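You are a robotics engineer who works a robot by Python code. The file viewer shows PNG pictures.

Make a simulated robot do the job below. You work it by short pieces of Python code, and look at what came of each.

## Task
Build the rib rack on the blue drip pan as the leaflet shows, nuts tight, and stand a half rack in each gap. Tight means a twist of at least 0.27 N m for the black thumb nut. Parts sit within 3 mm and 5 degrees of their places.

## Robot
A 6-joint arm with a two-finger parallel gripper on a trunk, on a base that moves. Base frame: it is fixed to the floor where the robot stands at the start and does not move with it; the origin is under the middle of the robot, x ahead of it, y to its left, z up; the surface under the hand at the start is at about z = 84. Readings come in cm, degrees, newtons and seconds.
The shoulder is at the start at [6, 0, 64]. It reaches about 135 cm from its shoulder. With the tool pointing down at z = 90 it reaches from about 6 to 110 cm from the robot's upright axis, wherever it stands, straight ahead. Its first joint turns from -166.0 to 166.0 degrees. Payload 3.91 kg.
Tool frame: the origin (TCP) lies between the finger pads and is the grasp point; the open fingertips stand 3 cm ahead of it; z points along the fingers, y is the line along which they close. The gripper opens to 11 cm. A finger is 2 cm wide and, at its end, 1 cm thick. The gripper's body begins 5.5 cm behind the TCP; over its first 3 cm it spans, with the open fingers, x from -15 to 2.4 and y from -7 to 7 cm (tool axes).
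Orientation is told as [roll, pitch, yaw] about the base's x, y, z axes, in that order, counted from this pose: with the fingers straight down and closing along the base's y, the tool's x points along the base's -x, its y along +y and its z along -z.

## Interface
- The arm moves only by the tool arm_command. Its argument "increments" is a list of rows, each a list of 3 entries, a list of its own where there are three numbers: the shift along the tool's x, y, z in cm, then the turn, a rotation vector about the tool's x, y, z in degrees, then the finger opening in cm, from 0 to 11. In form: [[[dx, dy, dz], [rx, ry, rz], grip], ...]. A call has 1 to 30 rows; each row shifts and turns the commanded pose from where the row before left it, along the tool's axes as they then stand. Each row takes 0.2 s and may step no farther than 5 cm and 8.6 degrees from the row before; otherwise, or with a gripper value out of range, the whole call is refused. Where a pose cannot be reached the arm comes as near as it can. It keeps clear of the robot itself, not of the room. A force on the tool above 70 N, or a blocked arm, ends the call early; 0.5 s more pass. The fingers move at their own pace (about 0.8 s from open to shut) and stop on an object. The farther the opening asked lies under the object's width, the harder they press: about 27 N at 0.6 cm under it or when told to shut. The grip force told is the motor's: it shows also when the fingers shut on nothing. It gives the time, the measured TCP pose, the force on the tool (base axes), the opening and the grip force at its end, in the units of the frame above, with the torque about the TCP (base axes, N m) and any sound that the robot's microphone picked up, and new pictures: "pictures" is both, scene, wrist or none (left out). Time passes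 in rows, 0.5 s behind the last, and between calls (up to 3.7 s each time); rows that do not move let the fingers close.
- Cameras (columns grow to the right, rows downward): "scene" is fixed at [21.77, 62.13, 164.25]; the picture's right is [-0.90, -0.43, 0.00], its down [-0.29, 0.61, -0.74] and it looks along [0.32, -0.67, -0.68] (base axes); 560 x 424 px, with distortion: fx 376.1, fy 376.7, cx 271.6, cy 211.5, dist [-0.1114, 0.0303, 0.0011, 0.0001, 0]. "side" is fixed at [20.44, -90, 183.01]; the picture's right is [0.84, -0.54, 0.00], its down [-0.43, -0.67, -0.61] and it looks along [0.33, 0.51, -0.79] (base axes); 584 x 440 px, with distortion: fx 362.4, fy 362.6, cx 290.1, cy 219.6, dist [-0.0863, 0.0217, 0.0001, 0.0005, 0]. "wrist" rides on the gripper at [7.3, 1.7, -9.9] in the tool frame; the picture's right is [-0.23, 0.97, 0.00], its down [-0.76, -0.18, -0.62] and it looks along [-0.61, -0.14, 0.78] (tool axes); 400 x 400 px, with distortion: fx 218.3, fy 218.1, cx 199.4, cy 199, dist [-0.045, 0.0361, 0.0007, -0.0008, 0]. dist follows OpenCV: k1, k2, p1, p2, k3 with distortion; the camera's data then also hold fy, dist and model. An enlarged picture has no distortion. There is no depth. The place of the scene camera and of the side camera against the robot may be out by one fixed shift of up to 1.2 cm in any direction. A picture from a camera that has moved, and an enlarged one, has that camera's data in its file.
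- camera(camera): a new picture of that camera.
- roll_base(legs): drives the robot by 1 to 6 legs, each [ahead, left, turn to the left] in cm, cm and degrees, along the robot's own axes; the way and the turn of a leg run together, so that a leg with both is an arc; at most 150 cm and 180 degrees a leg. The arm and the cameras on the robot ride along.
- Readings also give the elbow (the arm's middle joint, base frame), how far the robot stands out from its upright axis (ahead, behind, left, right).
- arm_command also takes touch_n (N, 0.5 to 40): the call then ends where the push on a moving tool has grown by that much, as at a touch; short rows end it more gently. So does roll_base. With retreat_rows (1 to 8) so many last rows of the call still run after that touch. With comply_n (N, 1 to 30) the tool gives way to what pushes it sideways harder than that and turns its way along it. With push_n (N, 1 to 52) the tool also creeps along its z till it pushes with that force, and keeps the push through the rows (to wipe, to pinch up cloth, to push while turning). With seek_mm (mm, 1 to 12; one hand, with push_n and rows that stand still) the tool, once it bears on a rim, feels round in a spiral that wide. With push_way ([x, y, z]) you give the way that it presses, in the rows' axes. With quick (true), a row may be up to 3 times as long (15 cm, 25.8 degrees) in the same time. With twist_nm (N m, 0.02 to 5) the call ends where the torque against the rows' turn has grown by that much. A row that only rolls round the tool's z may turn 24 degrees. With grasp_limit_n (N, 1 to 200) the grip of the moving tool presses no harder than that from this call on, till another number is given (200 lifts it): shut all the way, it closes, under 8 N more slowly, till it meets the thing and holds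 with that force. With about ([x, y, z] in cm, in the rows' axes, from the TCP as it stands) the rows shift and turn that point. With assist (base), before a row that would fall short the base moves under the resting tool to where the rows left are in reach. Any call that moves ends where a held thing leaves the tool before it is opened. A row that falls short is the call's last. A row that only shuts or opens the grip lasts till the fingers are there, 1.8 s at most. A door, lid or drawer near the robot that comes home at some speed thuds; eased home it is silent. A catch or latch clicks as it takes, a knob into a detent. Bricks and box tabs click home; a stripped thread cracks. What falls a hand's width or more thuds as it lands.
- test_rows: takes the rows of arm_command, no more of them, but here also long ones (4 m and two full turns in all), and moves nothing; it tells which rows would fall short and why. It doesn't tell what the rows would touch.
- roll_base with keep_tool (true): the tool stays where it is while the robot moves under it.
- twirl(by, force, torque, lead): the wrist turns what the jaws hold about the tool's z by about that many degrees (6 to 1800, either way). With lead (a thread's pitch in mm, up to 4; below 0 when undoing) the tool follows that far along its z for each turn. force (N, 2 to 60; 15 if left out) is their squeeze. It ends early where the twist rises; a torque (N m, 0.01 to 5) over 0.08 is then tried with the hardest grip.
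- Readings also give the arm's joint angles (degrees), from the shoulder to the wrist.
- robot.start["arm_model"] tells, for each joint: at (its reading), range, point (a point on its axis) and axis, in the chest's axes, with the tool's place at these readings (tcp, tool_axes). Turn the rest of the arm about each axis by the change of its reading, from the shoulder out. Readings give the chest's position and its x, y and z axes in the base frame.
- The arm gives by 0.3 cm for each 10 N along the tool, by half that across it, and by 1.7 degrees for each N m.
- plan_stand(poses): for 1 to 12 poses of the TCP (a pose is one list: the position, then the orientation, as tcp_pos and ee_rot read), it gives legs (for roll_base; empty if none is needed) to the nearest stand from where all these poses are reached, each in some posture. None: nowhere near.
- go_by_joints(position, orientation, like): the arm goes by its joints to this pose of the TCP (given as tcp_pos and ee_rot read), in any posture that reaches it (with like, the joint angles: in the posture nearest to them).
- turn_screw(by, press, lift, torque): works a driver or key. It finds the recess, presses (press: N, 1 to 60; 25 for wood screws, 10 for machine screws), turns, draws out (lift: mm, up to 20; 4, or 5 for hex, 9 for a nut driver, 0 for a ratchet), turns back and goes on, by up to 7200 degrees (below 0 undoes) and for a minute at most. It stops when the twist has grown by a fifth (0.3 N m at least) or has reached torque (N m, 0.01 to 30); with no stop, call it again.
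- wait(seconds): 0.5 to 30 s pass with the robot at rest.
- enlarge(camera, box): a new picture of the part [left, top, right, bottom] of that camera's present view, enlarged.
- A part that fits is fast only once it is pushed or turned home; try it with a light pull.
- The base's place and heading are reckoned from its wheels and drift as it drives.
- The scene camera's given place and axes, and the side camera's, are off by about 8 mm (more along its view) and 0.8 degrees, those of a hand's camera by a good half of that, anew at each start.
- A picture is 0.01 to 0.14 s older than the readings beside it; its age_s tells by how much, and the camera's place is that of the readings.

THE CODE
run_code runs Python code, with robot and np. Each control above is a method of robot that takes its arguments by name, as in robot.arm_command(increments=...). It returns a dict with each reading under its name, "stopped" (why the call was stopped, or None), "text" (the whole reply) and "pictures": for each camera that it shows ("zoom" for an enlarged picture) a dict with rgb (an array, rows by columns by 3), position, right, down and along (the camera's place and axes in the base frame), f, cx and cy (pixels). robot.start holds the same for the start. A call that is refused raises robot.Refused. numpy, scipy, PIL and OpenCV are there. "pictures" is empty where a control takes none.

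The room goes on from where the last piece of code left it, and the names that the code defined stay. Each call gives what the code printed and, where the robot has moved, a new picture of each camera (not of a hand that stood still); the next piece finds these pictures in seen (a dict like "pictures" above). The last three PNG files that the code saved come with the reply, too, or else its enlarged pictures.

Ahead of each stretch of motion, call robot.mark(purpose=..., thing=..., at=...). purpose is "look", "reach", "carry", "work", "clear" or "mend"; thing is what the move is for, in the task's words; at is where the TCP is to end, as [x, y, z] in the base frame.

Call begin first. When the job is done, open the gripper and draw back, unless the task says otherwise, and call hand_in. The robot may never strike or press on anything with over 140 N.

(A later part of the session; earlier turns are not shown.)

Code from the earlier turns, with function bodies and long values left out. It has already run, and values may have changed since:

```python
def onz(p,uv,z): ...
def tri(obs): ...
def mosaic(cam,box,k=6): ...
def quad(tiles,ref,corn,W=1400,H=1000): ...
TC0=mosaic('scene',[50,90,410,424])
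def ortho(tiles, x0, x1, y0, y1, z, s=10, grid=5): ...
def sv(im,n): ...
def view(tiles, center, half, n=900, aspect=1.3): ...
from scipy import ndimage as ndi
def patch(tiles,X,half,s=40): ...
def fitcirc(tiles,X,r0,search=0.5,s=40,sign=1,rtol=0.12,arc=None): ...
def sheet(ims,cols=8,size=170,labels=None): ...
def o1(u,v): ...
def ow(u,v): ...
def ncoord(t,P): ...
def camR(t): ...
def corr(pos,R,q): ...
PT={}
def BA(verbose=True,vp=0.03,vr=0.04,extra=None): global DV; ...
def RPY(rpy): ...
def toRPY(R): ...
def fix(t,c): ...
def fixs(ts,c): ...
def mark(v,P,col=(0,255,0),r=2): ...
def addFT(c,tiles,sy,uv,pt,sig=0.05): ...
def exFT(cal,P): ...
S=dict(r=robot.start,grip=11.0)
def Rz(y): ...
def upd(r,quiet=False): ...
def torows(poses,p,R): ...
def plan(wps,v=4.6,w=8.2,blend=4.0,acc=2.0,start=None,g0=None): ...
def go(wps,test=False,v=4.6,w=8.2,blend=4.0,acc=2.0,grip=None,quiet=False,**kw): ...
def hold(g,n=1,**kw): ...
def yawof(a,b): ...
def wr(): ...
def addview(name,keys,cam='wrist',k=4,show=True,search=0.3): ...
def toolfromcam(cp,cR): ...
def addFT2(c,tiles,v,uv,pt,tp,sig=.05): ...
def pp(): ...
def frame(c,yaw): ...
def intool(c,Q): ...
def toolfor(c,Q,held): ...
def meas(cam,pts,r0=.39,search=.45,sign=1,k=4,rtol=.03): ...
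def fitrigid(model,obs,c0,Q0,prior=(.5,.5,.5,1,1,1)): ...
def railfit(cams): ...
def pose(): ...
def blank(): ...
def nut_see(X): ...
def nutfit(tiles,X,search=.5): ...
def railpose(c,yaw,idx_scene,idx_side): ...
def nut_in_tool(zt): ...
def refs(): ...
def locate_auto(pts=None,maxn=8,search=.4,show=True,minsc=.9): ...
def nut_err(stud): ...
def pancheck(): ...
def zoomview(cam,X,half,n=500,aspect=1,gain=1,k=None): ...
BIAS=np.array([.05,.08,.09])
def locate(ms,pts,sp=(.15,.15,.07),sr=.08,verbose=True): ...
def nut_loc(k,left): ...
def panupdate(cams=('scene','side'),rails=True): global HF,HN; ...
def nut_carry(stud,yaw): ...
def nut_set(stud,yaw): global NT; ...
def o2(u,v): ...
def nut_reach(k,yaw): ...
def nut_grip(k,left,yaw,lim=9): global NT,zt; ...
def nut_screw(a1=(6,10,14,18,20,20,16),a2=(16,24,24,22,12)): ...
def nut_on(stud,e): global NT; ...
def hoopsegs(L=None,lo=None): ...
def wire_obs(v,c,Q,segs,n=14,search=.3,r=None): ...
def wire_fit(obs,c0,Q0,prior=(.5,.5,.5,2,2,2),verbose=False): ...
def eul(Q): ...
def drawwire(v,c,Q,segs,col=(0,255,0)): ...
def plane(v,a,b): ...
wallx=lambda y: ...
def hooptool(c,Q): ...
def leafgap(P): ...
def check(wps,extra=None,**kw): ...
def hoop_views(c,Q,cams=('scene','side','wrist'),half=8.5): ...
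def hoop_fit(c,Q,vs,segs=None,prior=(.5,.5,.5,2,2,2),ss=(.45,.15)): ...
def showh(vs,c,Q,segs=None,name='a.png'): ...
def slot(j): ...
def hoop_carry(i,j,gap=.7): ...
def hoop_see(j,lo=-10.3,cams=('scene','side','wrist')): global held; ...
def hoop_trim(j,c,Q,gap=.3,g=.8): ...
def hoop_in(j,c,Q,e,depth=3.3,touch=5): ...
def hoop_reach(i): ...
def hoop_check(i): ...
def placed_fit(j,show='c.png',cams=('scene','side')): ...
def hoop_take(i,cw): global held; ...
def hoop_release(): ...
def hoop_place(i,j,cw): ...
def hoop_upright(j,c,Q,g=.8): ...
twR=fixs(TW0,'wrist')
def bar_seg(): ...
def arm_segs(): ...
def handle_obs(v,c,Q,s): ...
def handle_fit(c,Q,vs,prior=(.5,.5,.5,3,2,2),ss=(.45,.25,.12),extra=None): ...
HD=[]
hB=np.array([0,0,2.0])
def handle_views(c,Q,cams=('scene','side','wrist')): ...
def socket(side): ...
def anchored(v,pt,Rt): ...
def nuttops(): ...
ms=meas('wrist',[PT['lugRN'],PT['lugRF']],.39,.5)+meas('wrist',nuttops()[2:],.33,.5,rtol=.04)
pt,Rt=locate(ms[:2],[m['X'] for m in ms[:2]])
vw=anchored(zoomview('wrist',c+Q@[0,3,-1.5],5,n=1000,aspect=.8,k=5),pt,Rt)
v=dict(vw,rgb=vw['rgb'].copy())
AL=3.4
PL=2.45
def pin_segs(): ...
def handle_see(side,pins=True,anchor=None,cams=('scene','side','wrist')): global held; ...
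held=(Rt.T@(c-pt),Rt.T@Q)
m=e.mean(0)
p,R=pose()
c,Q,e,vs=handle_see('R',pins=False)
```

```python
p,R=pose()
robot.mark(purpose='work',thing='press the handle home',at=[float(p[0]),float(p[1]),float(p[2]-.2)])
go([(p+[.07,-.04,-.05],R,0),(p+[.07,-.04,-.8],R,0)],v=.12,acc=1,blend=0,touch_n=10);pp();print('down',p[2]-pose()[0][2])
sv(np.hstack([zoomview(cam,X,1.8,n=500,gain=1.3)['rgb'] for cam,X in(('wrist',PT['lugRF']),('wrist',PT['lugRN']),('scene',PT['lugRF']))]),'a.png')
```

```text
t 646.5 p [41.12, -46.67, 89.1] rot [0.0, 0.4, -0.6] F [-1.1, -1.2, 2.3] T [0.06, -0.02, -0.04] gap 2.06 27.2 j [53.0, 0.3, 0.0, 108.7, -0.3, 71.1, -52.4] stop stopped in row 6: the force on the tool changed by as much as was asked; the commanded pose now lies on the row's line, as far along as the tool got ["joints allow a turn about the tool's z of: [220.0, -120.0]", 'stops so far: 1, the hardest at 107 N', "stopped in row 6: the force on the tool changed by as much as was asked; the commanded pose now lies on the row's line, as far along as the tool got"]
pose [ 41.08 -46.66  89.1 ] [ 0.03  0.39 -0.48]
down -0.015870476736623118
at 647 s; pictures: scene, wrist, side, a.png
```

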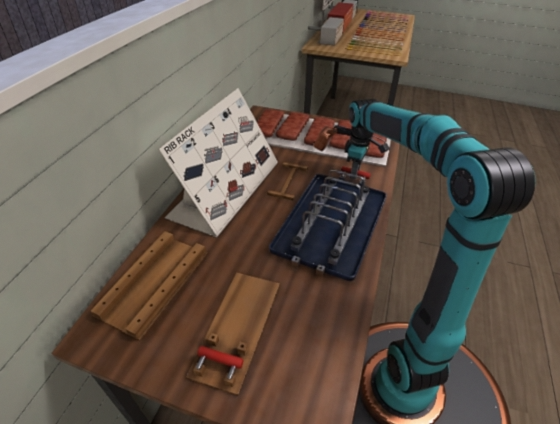

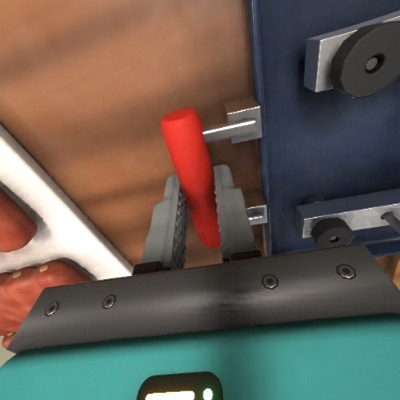

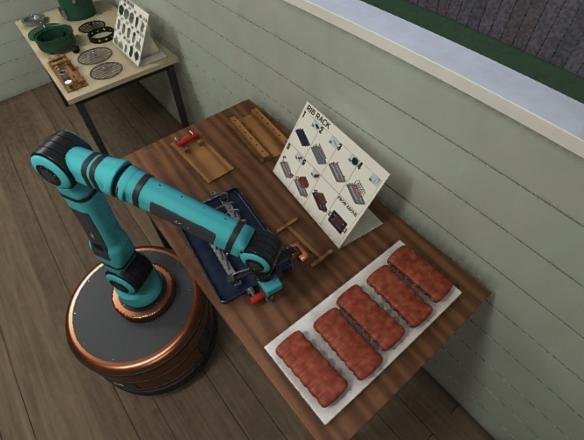

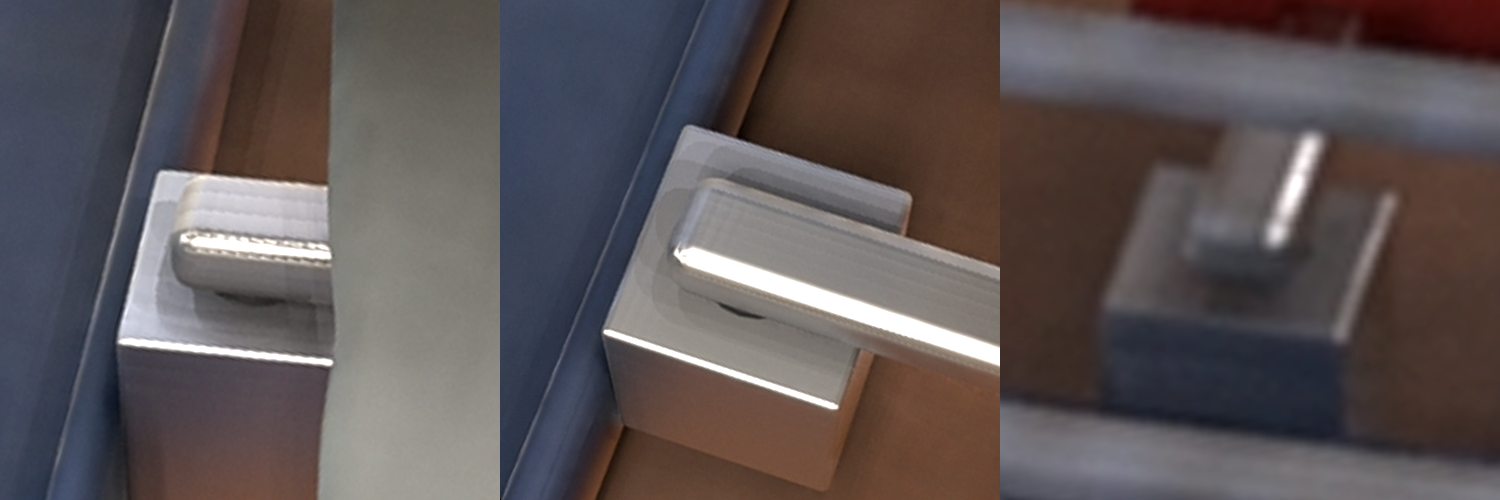

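```python
p,R=pose();robot.mark(purpose='clear',thing='red handle',at=[float(x) for x in p])
hold(3.6)
c,Q=HD[1];Rg=Q@Rz(-90);q=c-Rg@hB-BIAS;p,R=pose()
robot.mark(purpose='reach',thing='second red handle',at=[float(x) for x in q])
wps=[(p+[0,0,12.5],R,4.0),([46,8,101.6],Rz(-62),9.5),(q-Rg@[0,0,9],Rg,11),(q-Rg@[0,0,2.8],Rg,11)];kw=dict(v=4.6,blend=[5,6,4],acc=2.8)
rows,out=plan(wps,**kw);print(np.array([o[0] for o in out])[::2]);check(wps,**kw);go(wps,**kw);pp()
vs=handle_views(c,Q);cw,Qw=handle_fit(c,Q,vs[2:],prior=(.3,.2,.1,.3,.15,.2));print(cw,eul(Qw));showh(vs,cw,Qw,bar_seg()+arm_segs())
cs_,Qs,a,b=socket('R');c0=cs_+Qs@[0,-AL,.1];v2=handle_views(c0,Qs,('scene','side'));cR,QR=handle_fit(c0,Qs,v2);print('right handle',cR,eul(QR),cR-cs_);showh(v2,cR,QR,bar_seg()+arm_segs(),'b.png')
```

```text
t 647.2 p [41.11, -46.69, 89.06] rot [0.1, 0.4, -0.5] F [0.5, -0.8, 0.0] T [-0.02, 0.03, -0.01] gap 3.59 0.1 j [53.0, 0.3, 0.0, 108.7, -0.3, 71.2, -52.5] stop None ['mean force: [-0.37, -0.45, 1.16]', "joints allow a turn about the tool's z of: [220.0, -120.0]", 'stops so far: 1, the hardest at 107 N']
[[ 41.07 -46.69  89.87]
 [ 41.07 -46.69  96.32]
 [ 41.41 -42.84 101.49]
 [ 42.22 -33.92 101.57]
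 [ 43.03 -24.93 101.58]
 [ 43.84 -15.93 101.58]
 [ 44.65  -6.94 101.59]
 [ 45.46   2.05 101.6 ]
 [ 46.43  10.99 101.06]
 [ 47.65  19.83  99.7 ]
 [ 48.8   28.17  97.83]
 [ 48.97  30.08  92.74]]
24 rows; leaflet gap 17.6 wall gap 35.5 hand low 95.3
t 653.1 p [49.07, 30.19, 91.64] rot [0.2, 4.0, -82.6] F [-0.3, -0.4, -0.8] T [0.03, -0.01, 0.01] gap 10.99 0.1 j [-33.8, -6.5, 0.0, 113.0, 3.6, 71.3, 115.3] stop None ["joints allow a turn about the tool's z of: [50.0, -280.0]", 'stops so far: 1, the hardest at 107 N']
pose [49.12 30.18 91.61] [  0.31   3.99 -82.55]
wire inliers 38/40 med 0.013
[48.87 30.11 87.12] [4.01 0.06 7.47]
wire inliers 61/80 med 0.011
right handle [ 40.96 -46.65  87.23] [ 5.59  0.19 -0.92] [-0.08 -3.5   0.31]
at 653 s; pictures: scene, wrist, side, a.png, b.png
```

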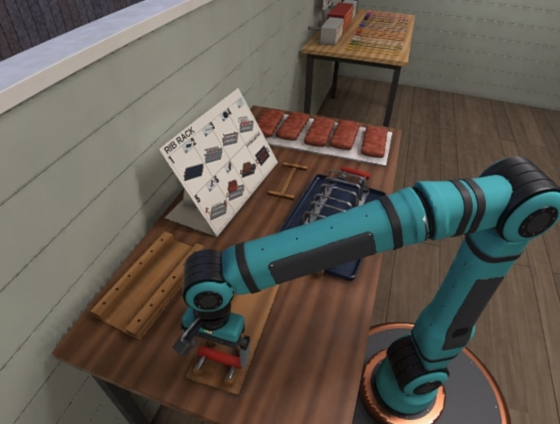

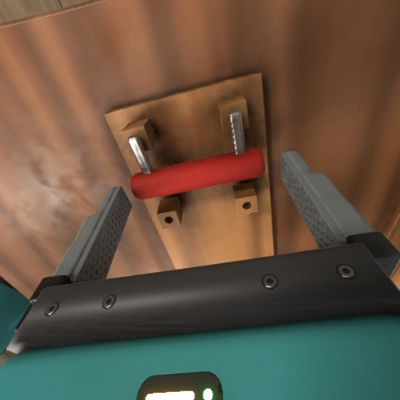

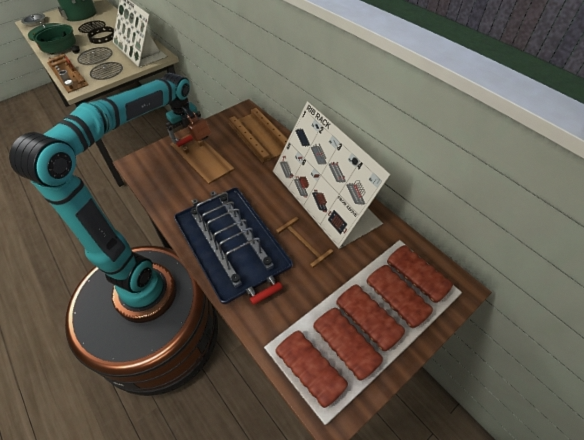

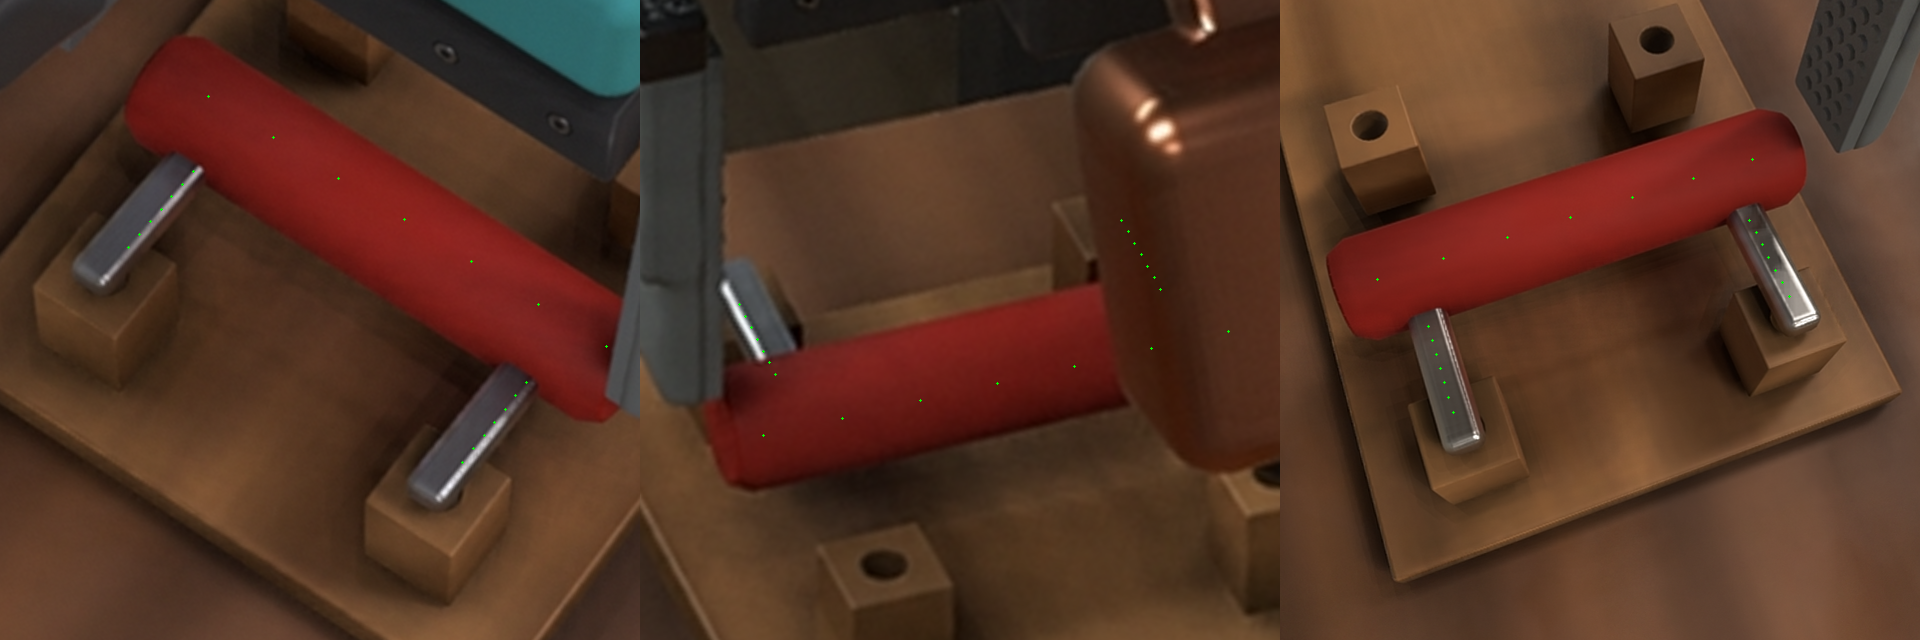

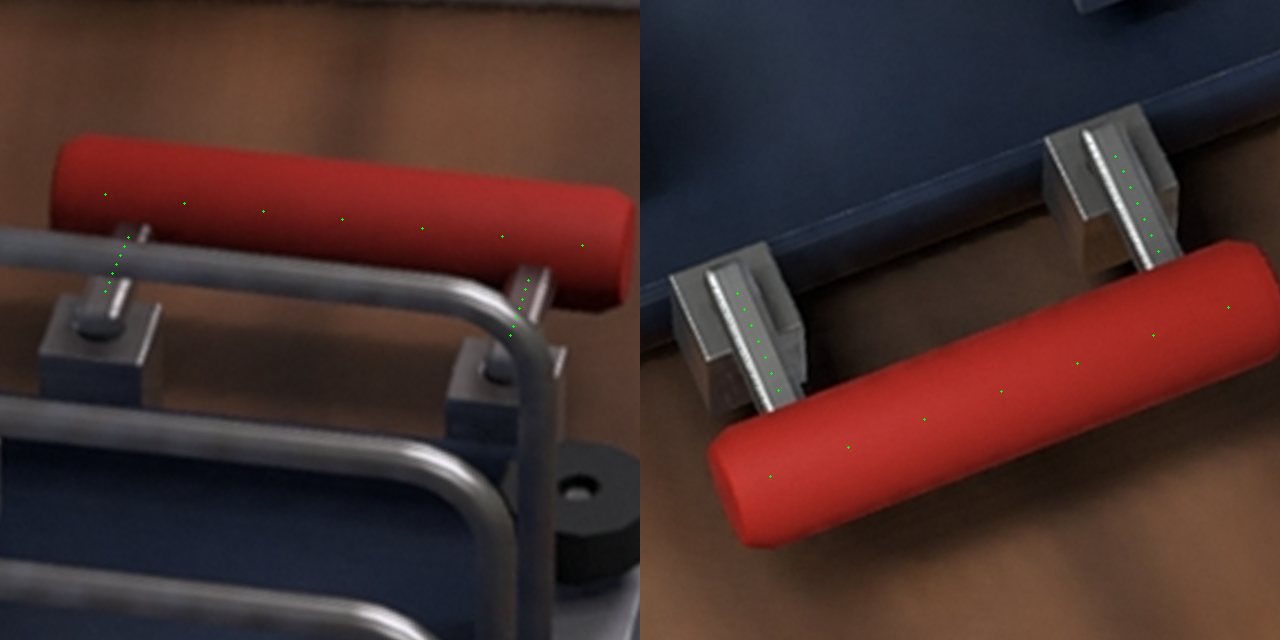

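```python
panupdate(rails=False)
w=robot.camera(camera='wrist')['pictures']['wrist'];a,A=toolfromcam(w['position'],camR(w))
p,R=pose();d=cw-(a+A@hB);print(d)
go([(p+d*[.85,.85,1],R,11)],v=1.2,acc=1.5,quiet=True,touch_n=8);print(S['r']['stopped'])
if not S['r']['stopped']:
    hold(0);p,R=pose()
    w=robot.camera(camera='wrist')['pictures']['wrist'];a,A=toolfromcam(w['position'],camR(w))
    vs=handle_views(a+A@hB,Q,('wrist',));cw2,Qw2=handle_fit(a+A@hB,Q,vs,prior=(.03,.3,.12,.3,.1,.1));hh=A.T@(cw2-a);hh[1]=0;print(hh,eul(Qw2))
    held=(hh,A.T@Qw2)
    cs_,Qs,_,_=socket('L');q,Rq=toolfor(cs_+Qs@[0,-AL,PL+.8]-BIAS,Qs,held);print(q,toRPY(Rq))
    robot.mark(purpose='carry',thing='handle into the left sockets',at=[float(q[0]),float(q[1]),float(q[2]-2.8)])
    mid=(p+q)/2;mid[2]=96
    wps=[(p+Q@[0,0,5.8],R,0),(mid,Rz(3),0),([q[0],q[1],95.5],Rq,0),(q,Rq,0)];kw=dict(v=4.6,blend=[2,6,2.6],acc=2.8)
    check(wps,**kw);go(wps,**kw);pp()
    c,Q,e,vs=handle_see('L',anchor=nuttops()[:2])
```

```text
pan moved [ 0.   -0.    0.02] 2 0.006748122778034826
[-0.29 -0.2  -2.46]
None
t 655.8 p [48.98, 29.99, 89.33] rot [0.1, 3.9, -82.6] F [0.1, -1.3, 0.2] T [0.01, -0.04, 0.01] gap 9.88 27.2 j [-33.7, -6.2, 0.0, 115.2, 3.6, 68.9, 115.0] stop None ['mean force: [-0.35, -0.17, 0.79]', "joints allow a turn about the tool's z of: [50.0, -280.0]", 'stops so far: 1, the hardest at 107 N']
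wire inliers 38/40 med 0.009
[0.06 0.   2.14] [4.17 0.01 7.45]
[41.42  1.07 92.23] [ 0.32 -0.13 89.58]
26 rows; leaflet gap 22.2 wall gap 29.8 hand low 94.9
t 661.3 p [41.38, 1.18, 92.18] rot [0.4, 0.1, 89.4] F [0.4, -0.4, -0.4] T [0.01, 0.01, 0.0] gap 9.88 26.8 j [-2.0, -23.0, 0.0, 125.6, -0.1, 77.7, -87.4] stop None ["joints allow a turn about the tool's z of: [260.0, -80.0]", 'stops so far: 1, the hardest at 107 N']
pose [41.44  1.08 92.23] [ 0.43  0.11 89.38]
locate [ 0.07  0.1   0.14 -0.01 -0.01  0.03] res [0.03 0.02 0.04]
wire inliers 129/168 med 0.011
handle [41.53  1.19 90.31] [  1.96  -0.4  179.35] tips-holes [ 0.04 -0.    1.02] [0.06 0.03 1.08]
at 661 s; pictures: scene, wrist, side, a.png
```

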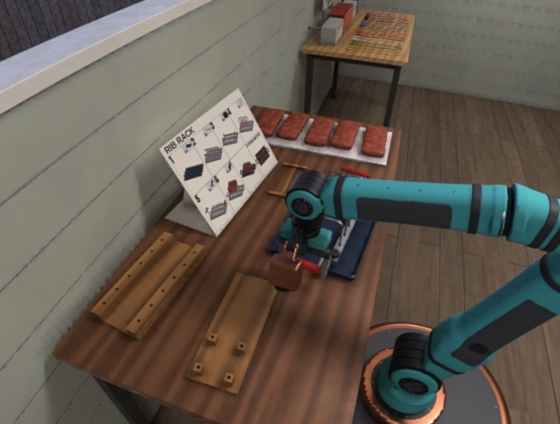

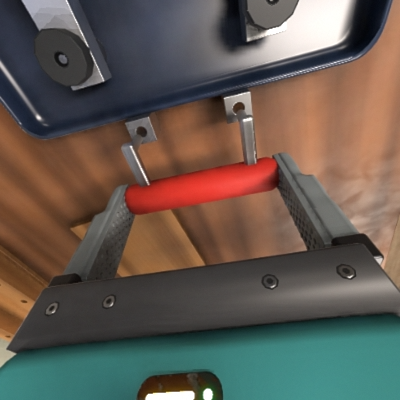

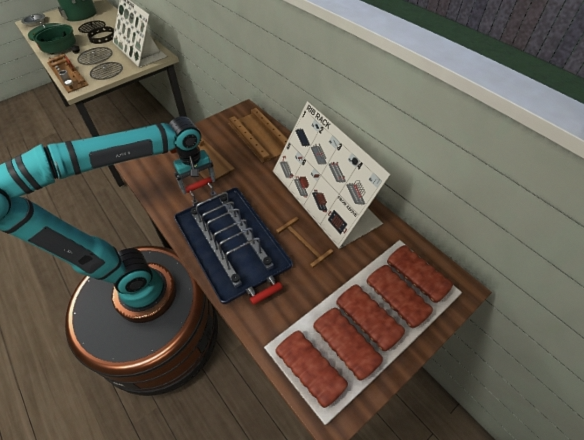

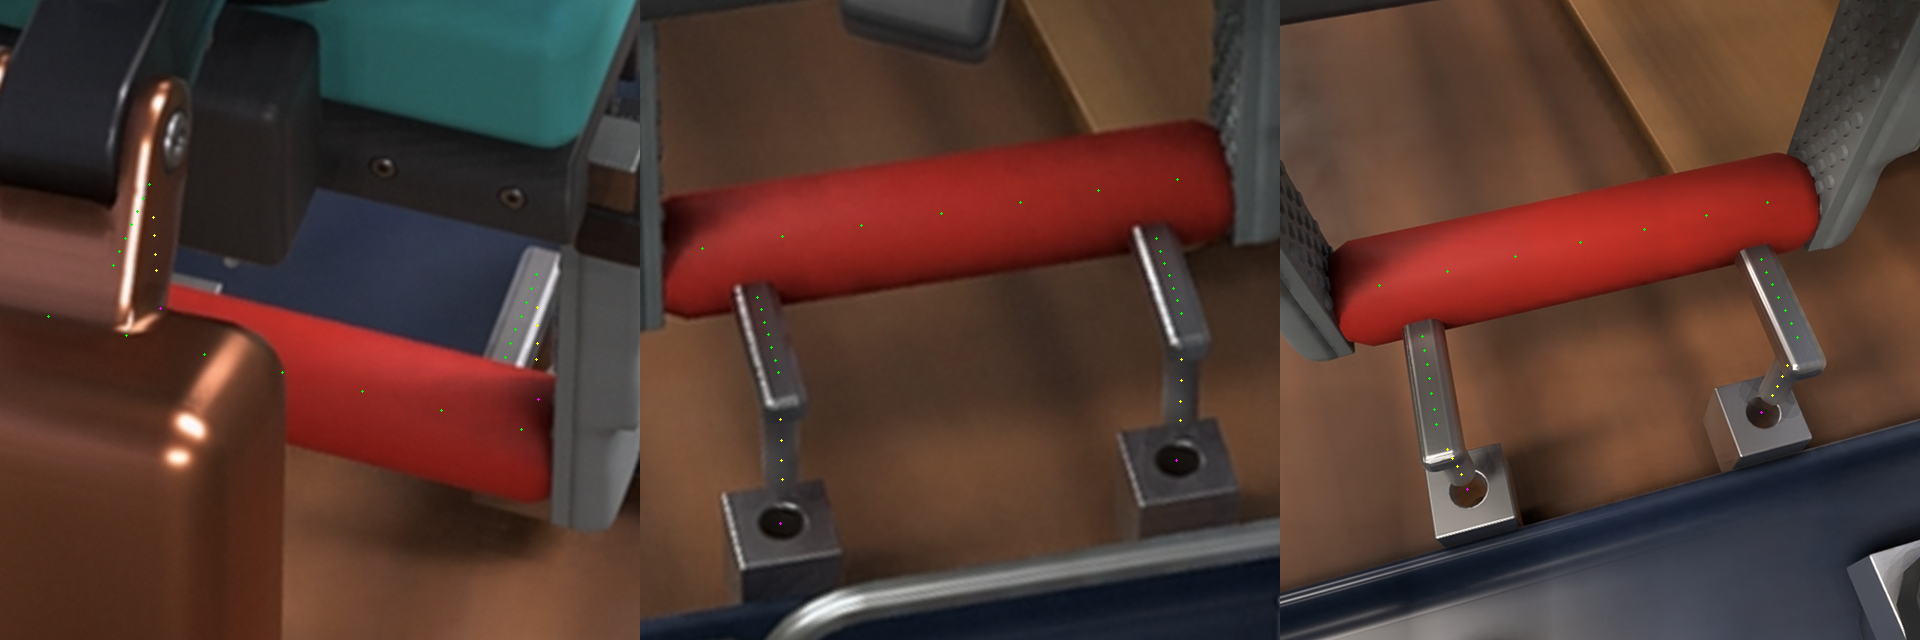

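```python
p,R=pose();m=e.mean(0);d=np.r_[-m[:2]*.6,0]
go([(p+d+[0,0,-m[2]],R,0),(p+d+[0,0,-m[2]-2.6],R,0)],v=.25,acc=1,blend=0,touch_n=7);pp();print('depth',p[2]-pose()[0][2]-m[2])
c,Q,e,vs=handle_see('L',pins=False,anchor=nuttops()[:2])
```

```text
t 664.8 p [41.41, 1.16, 89.58] rot [0.3, 0.1, 89.3] F [0.5, 0.9, -0.4] T [0.0, -0.1, 0.04] gap 9.88 27.4 j [-1.9, -22.6, 0.0, 128.4, -0.1, 74.5, -87.4] stop stopped in row 15: the force on the tool changed by as much as was asked; the commanded pose now lies on the row's line, as far along as the tool got ["joints allow a turn about the tool's z of: [260.0, -80.0]", 'stops so far: 1, the hardest at 107 N', "stopped in row 15: the force on the tool changed by as much as was asked; the commanded pose now lies on the row's line, as far along as the tool got"]
pose [41.38  1.15 89.53] [ 0.3   0.09 89.41]
depth 1.6558826561407614
wire inliers 69/80 med 0.010
handle [41.47  1.14 87.48] [  1.74  -0.01 179.44] tips-holes [-0.01 -0.04 -1.8 ] [ 0.01 -0.02 -1.8 ]
at 665 s; pictures: scene, wrist, side, a.png
```

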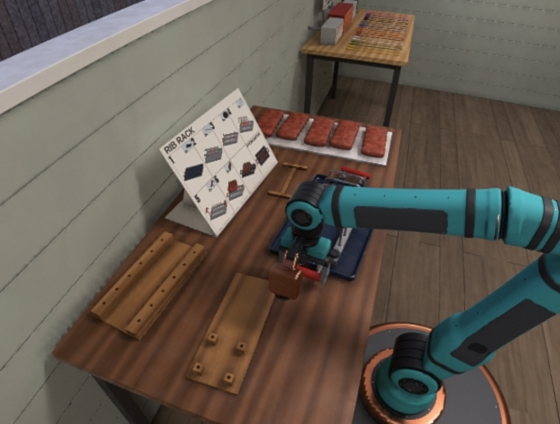

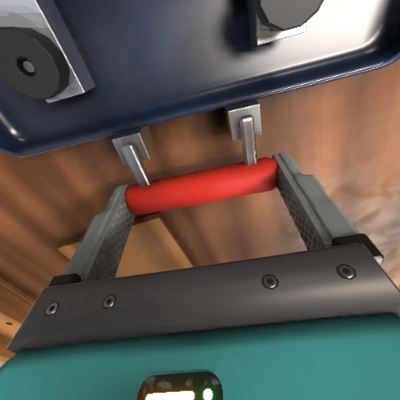

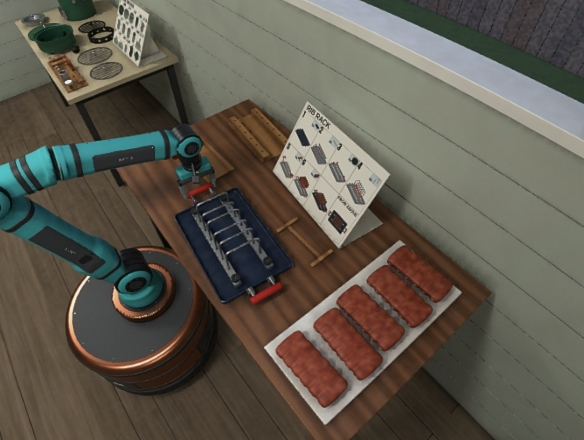

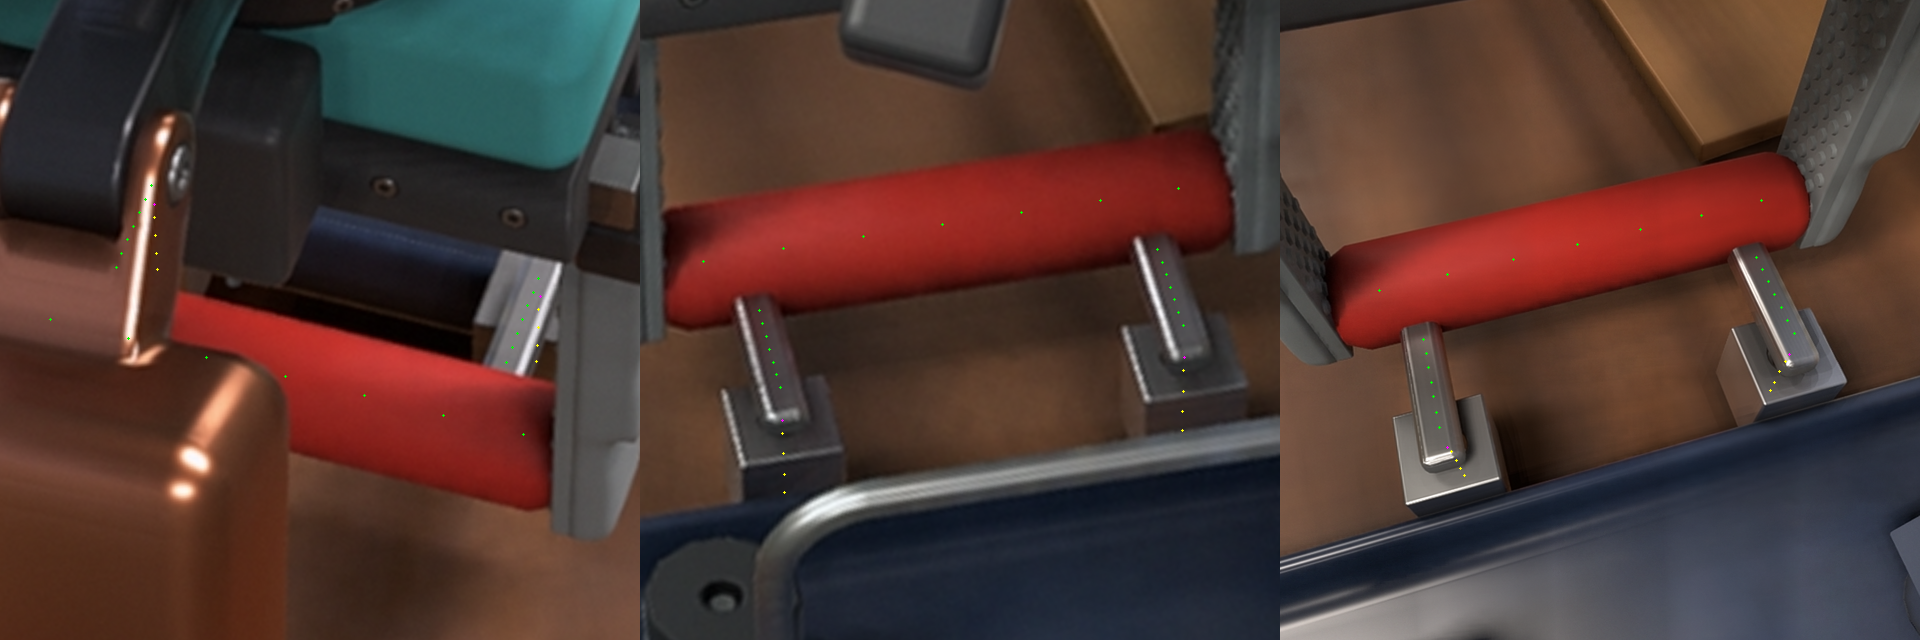

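```python
out=[]
for cam,k in(('wrist','lugLF'),('wrist','lugLN'),('side','lugLF')):
    v=zoomview(cam,PT[k]+[0,.6,.2],1.9,n=640,gain=1.5,k=6);out.append(v['rgb'])
sv(np.hstack(out),'a.png')
out=[]
for cam,k in(('side','lugRF'),('side','lugRN'),('scene','lugRF')):
    v=zoomview(cam,PT[k]+[0,-.6,.2],1.9,n=640,gain=1.5,k=6);out.append(v['rgb'])
sv(np.hstack(out),'b.png')
```

```text
at 665 s; pictures: a.png, b.png
```

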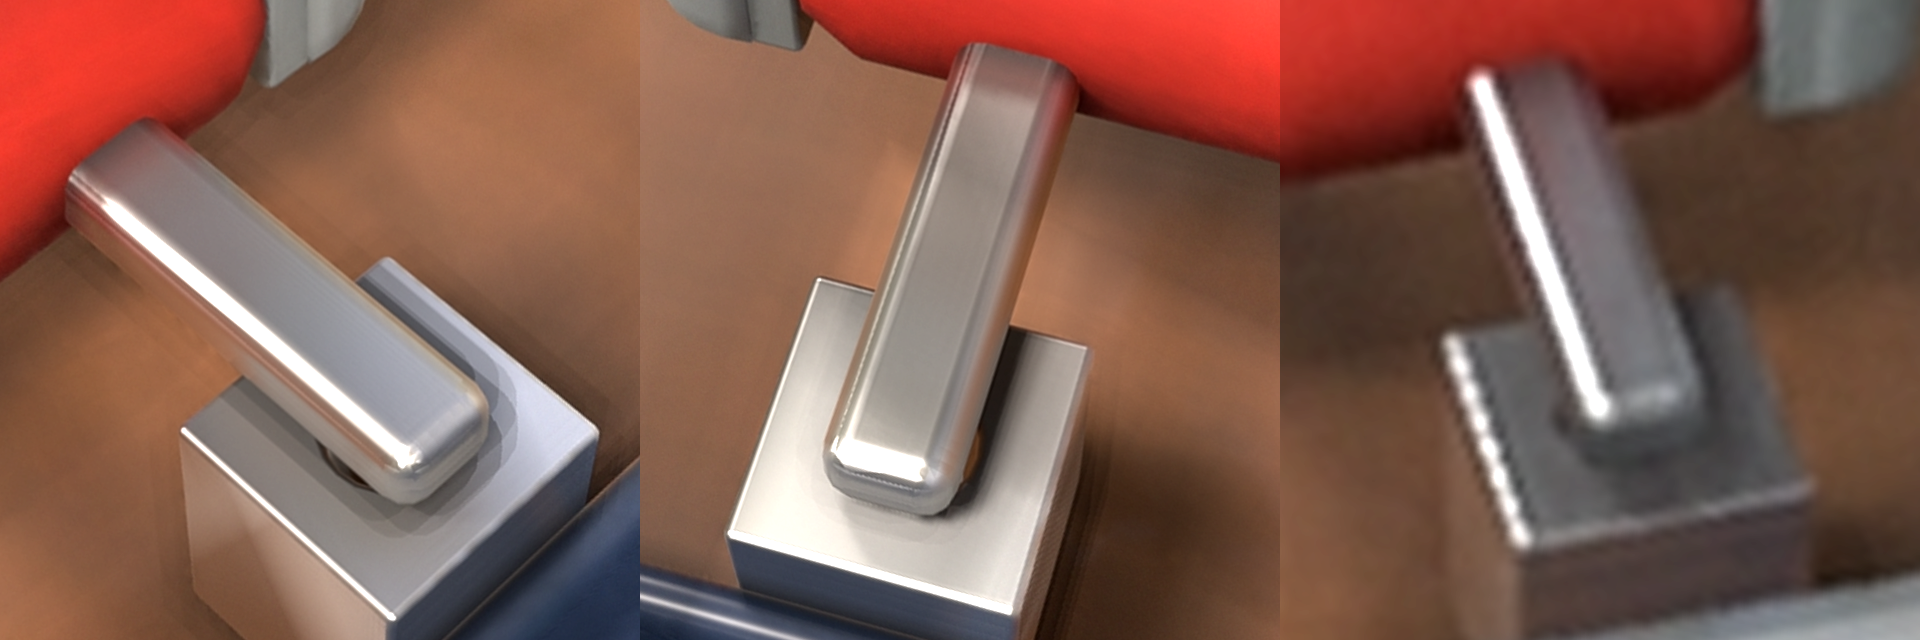

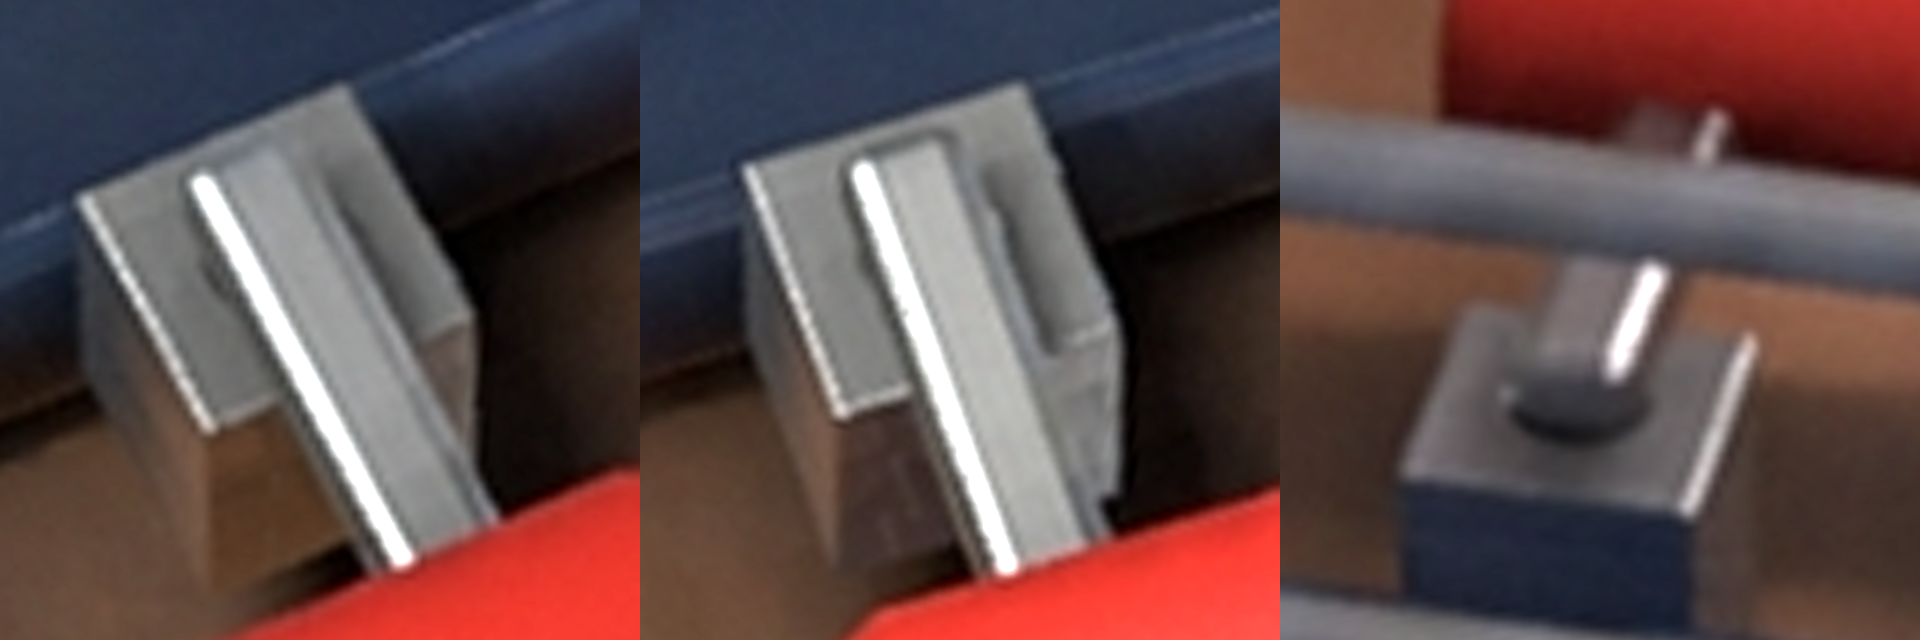

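```python
tsR=fixs(mosaic('side',[250,230,500,430]),'side');tcR=fixs(mosaic('scene',[245,95,410,180]),'scene')
v1=view(tsR,[36,-70,85],14,n=900,aspect=1.1);v2=view(fixs(TC0,'scene'),[40,-64,85],8,n=900,aspect=1.1);v3=view(twR,[36,-62,85],8,n=900,aspect=1.1)
sv(v1['rgb'],'a.png');sv(v2['rgb'],'b.png');sv(v3['rgb'],'c.png')
```

```text
at 665 s; pictures: a.png, b.png, c.png
```

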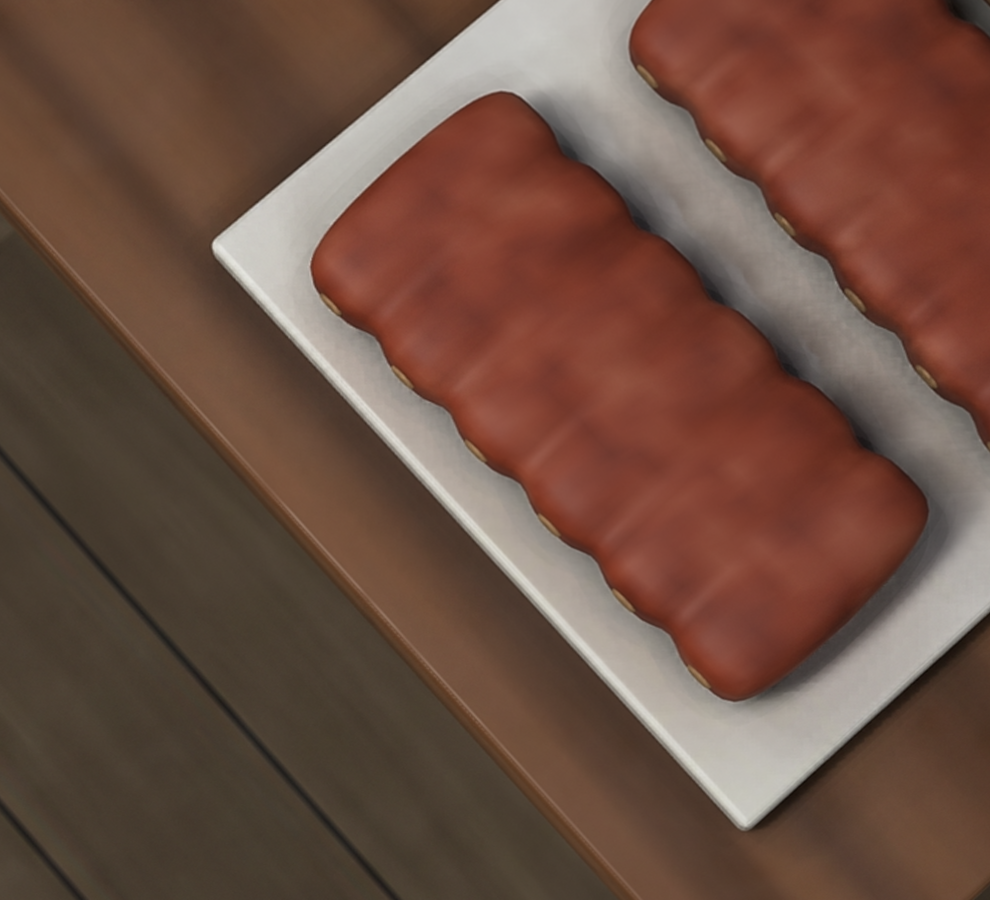

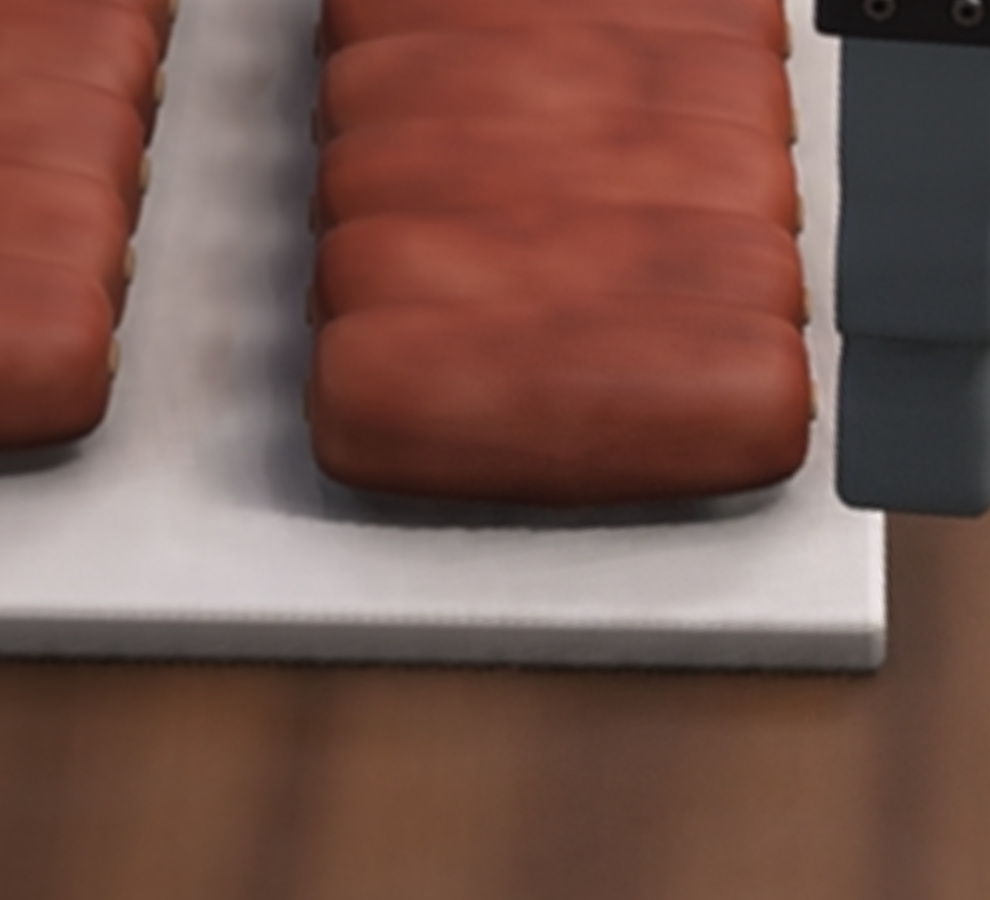

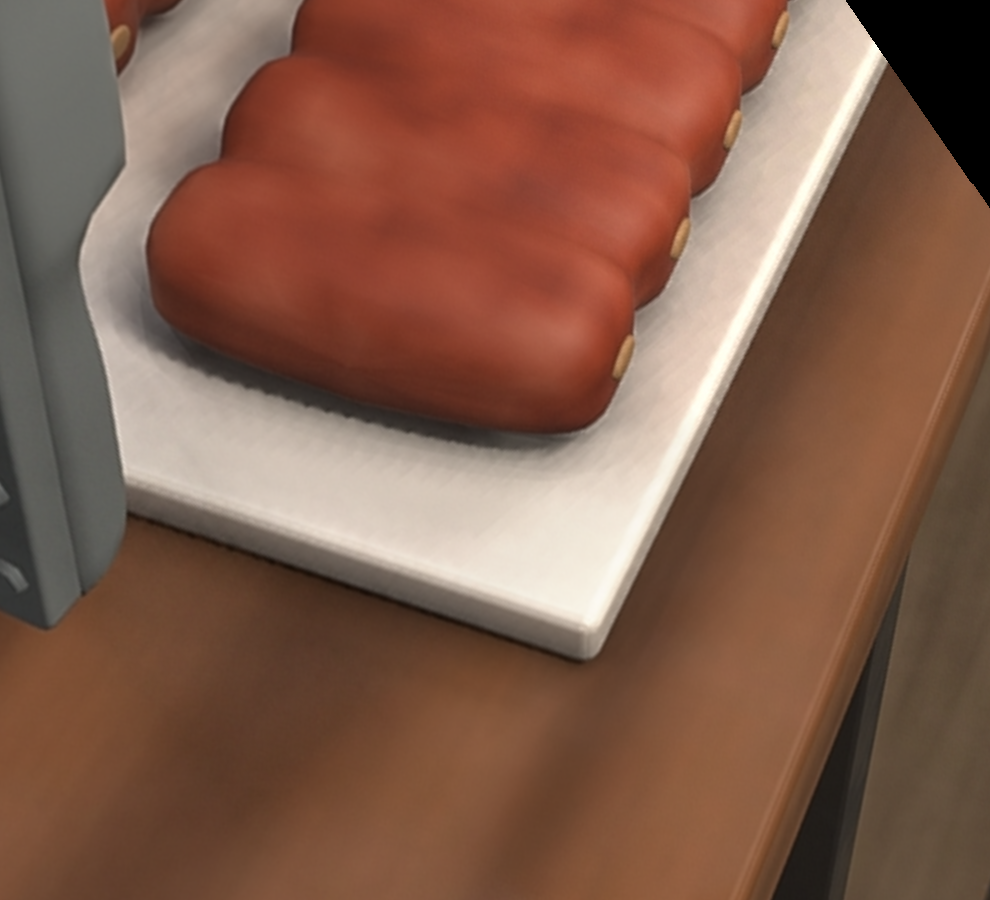

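```python
print('board top',tri([(v1,(214,243)),(v2,(883,625)),(v3,(592,626))]));print('board bottom',tri([(v2,(881,668)),(v3,(588,660))]))
print('bone',tri([(v1,(331,305)),(v2,(814,400)),(v3,(624,357))]));print('bone2',tri([(v1,(402,378)),(v2,(805,303)),(v3,(681,237))]))
print('board corners',onz(v1,(214,243),84.9),onz(v1,(746,830),84.9))
print('table edge',onz(v1,(0,197),83.9),onz(v1,(630,900),83.9),onz(v3,(985,300),83.9),onz(v3,(752,900),83.9))
print('rib sides',onz(v2,(305,400),86.3),onz(v2,(312,400),86.3),onz(v2,(809,400),86.3),onz(v2,(818,400),86.3))
def redmask(im):
    f=ndi.gaussian_filter(im.astype(float),(1,1,0));return (f[...,0]-f[...,1])/(f[...,0]+f[...,1]+10)
o1i=ortho(tsR,25,95,-90,-52,86.3,20,grid=0);o2i=ortho(fixs(TC0,'scene'),25,95,-90,-52,86.3,20,grid=0)
sv(np.hstack([ortho(tsR,25,95,-90,-52,86.3,20),ortho(fixs(TC0,'scene'),25,95,-90,-52,86.3,20)]),'a.png')
sv(np.clip(np.hstack([redmask(o1i),redmask(o2i)])*500,0,255),'b.png')
```

```text
board top (array([ 32.68, -59.32,  84.98]), [0.05933547860427571, 0.06059843583330355, 0.0077137200955052585])
board bottom (array([ 32.64, -59.17,  84.21]), [0.02389388822159358, 0.02389388822158591])
bone (array([ 34.32, -63.64,  86.74]), [0.011860582795095033, 0.021419507967767284, 0.01659791184456963])
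bone2 (array([ 34.78, -66.84,  86.77]), [0.025752119660208926, 0.026604188969339543, 0.014296307097830422])
board corners [ 32.74 -59.3   84.9 ] [ 35.25 -84.04  84.9 ]
table edge [ 28.16 -53.69  83.9 ] [ 31.25 -83.63  83.9 ] [ 30.03 -70.9   83.9 ] [ 28.3  -56.41  83.9 ]
rib sides [ 43.27 -63.13  86.3 ] [ 43.14 -63.15  86.3 ] [ 34.45 -64.35  86.3 ] [ 34.3  -64.37  86.3 ]
at 665 s; pictures: a.png, b.png
```

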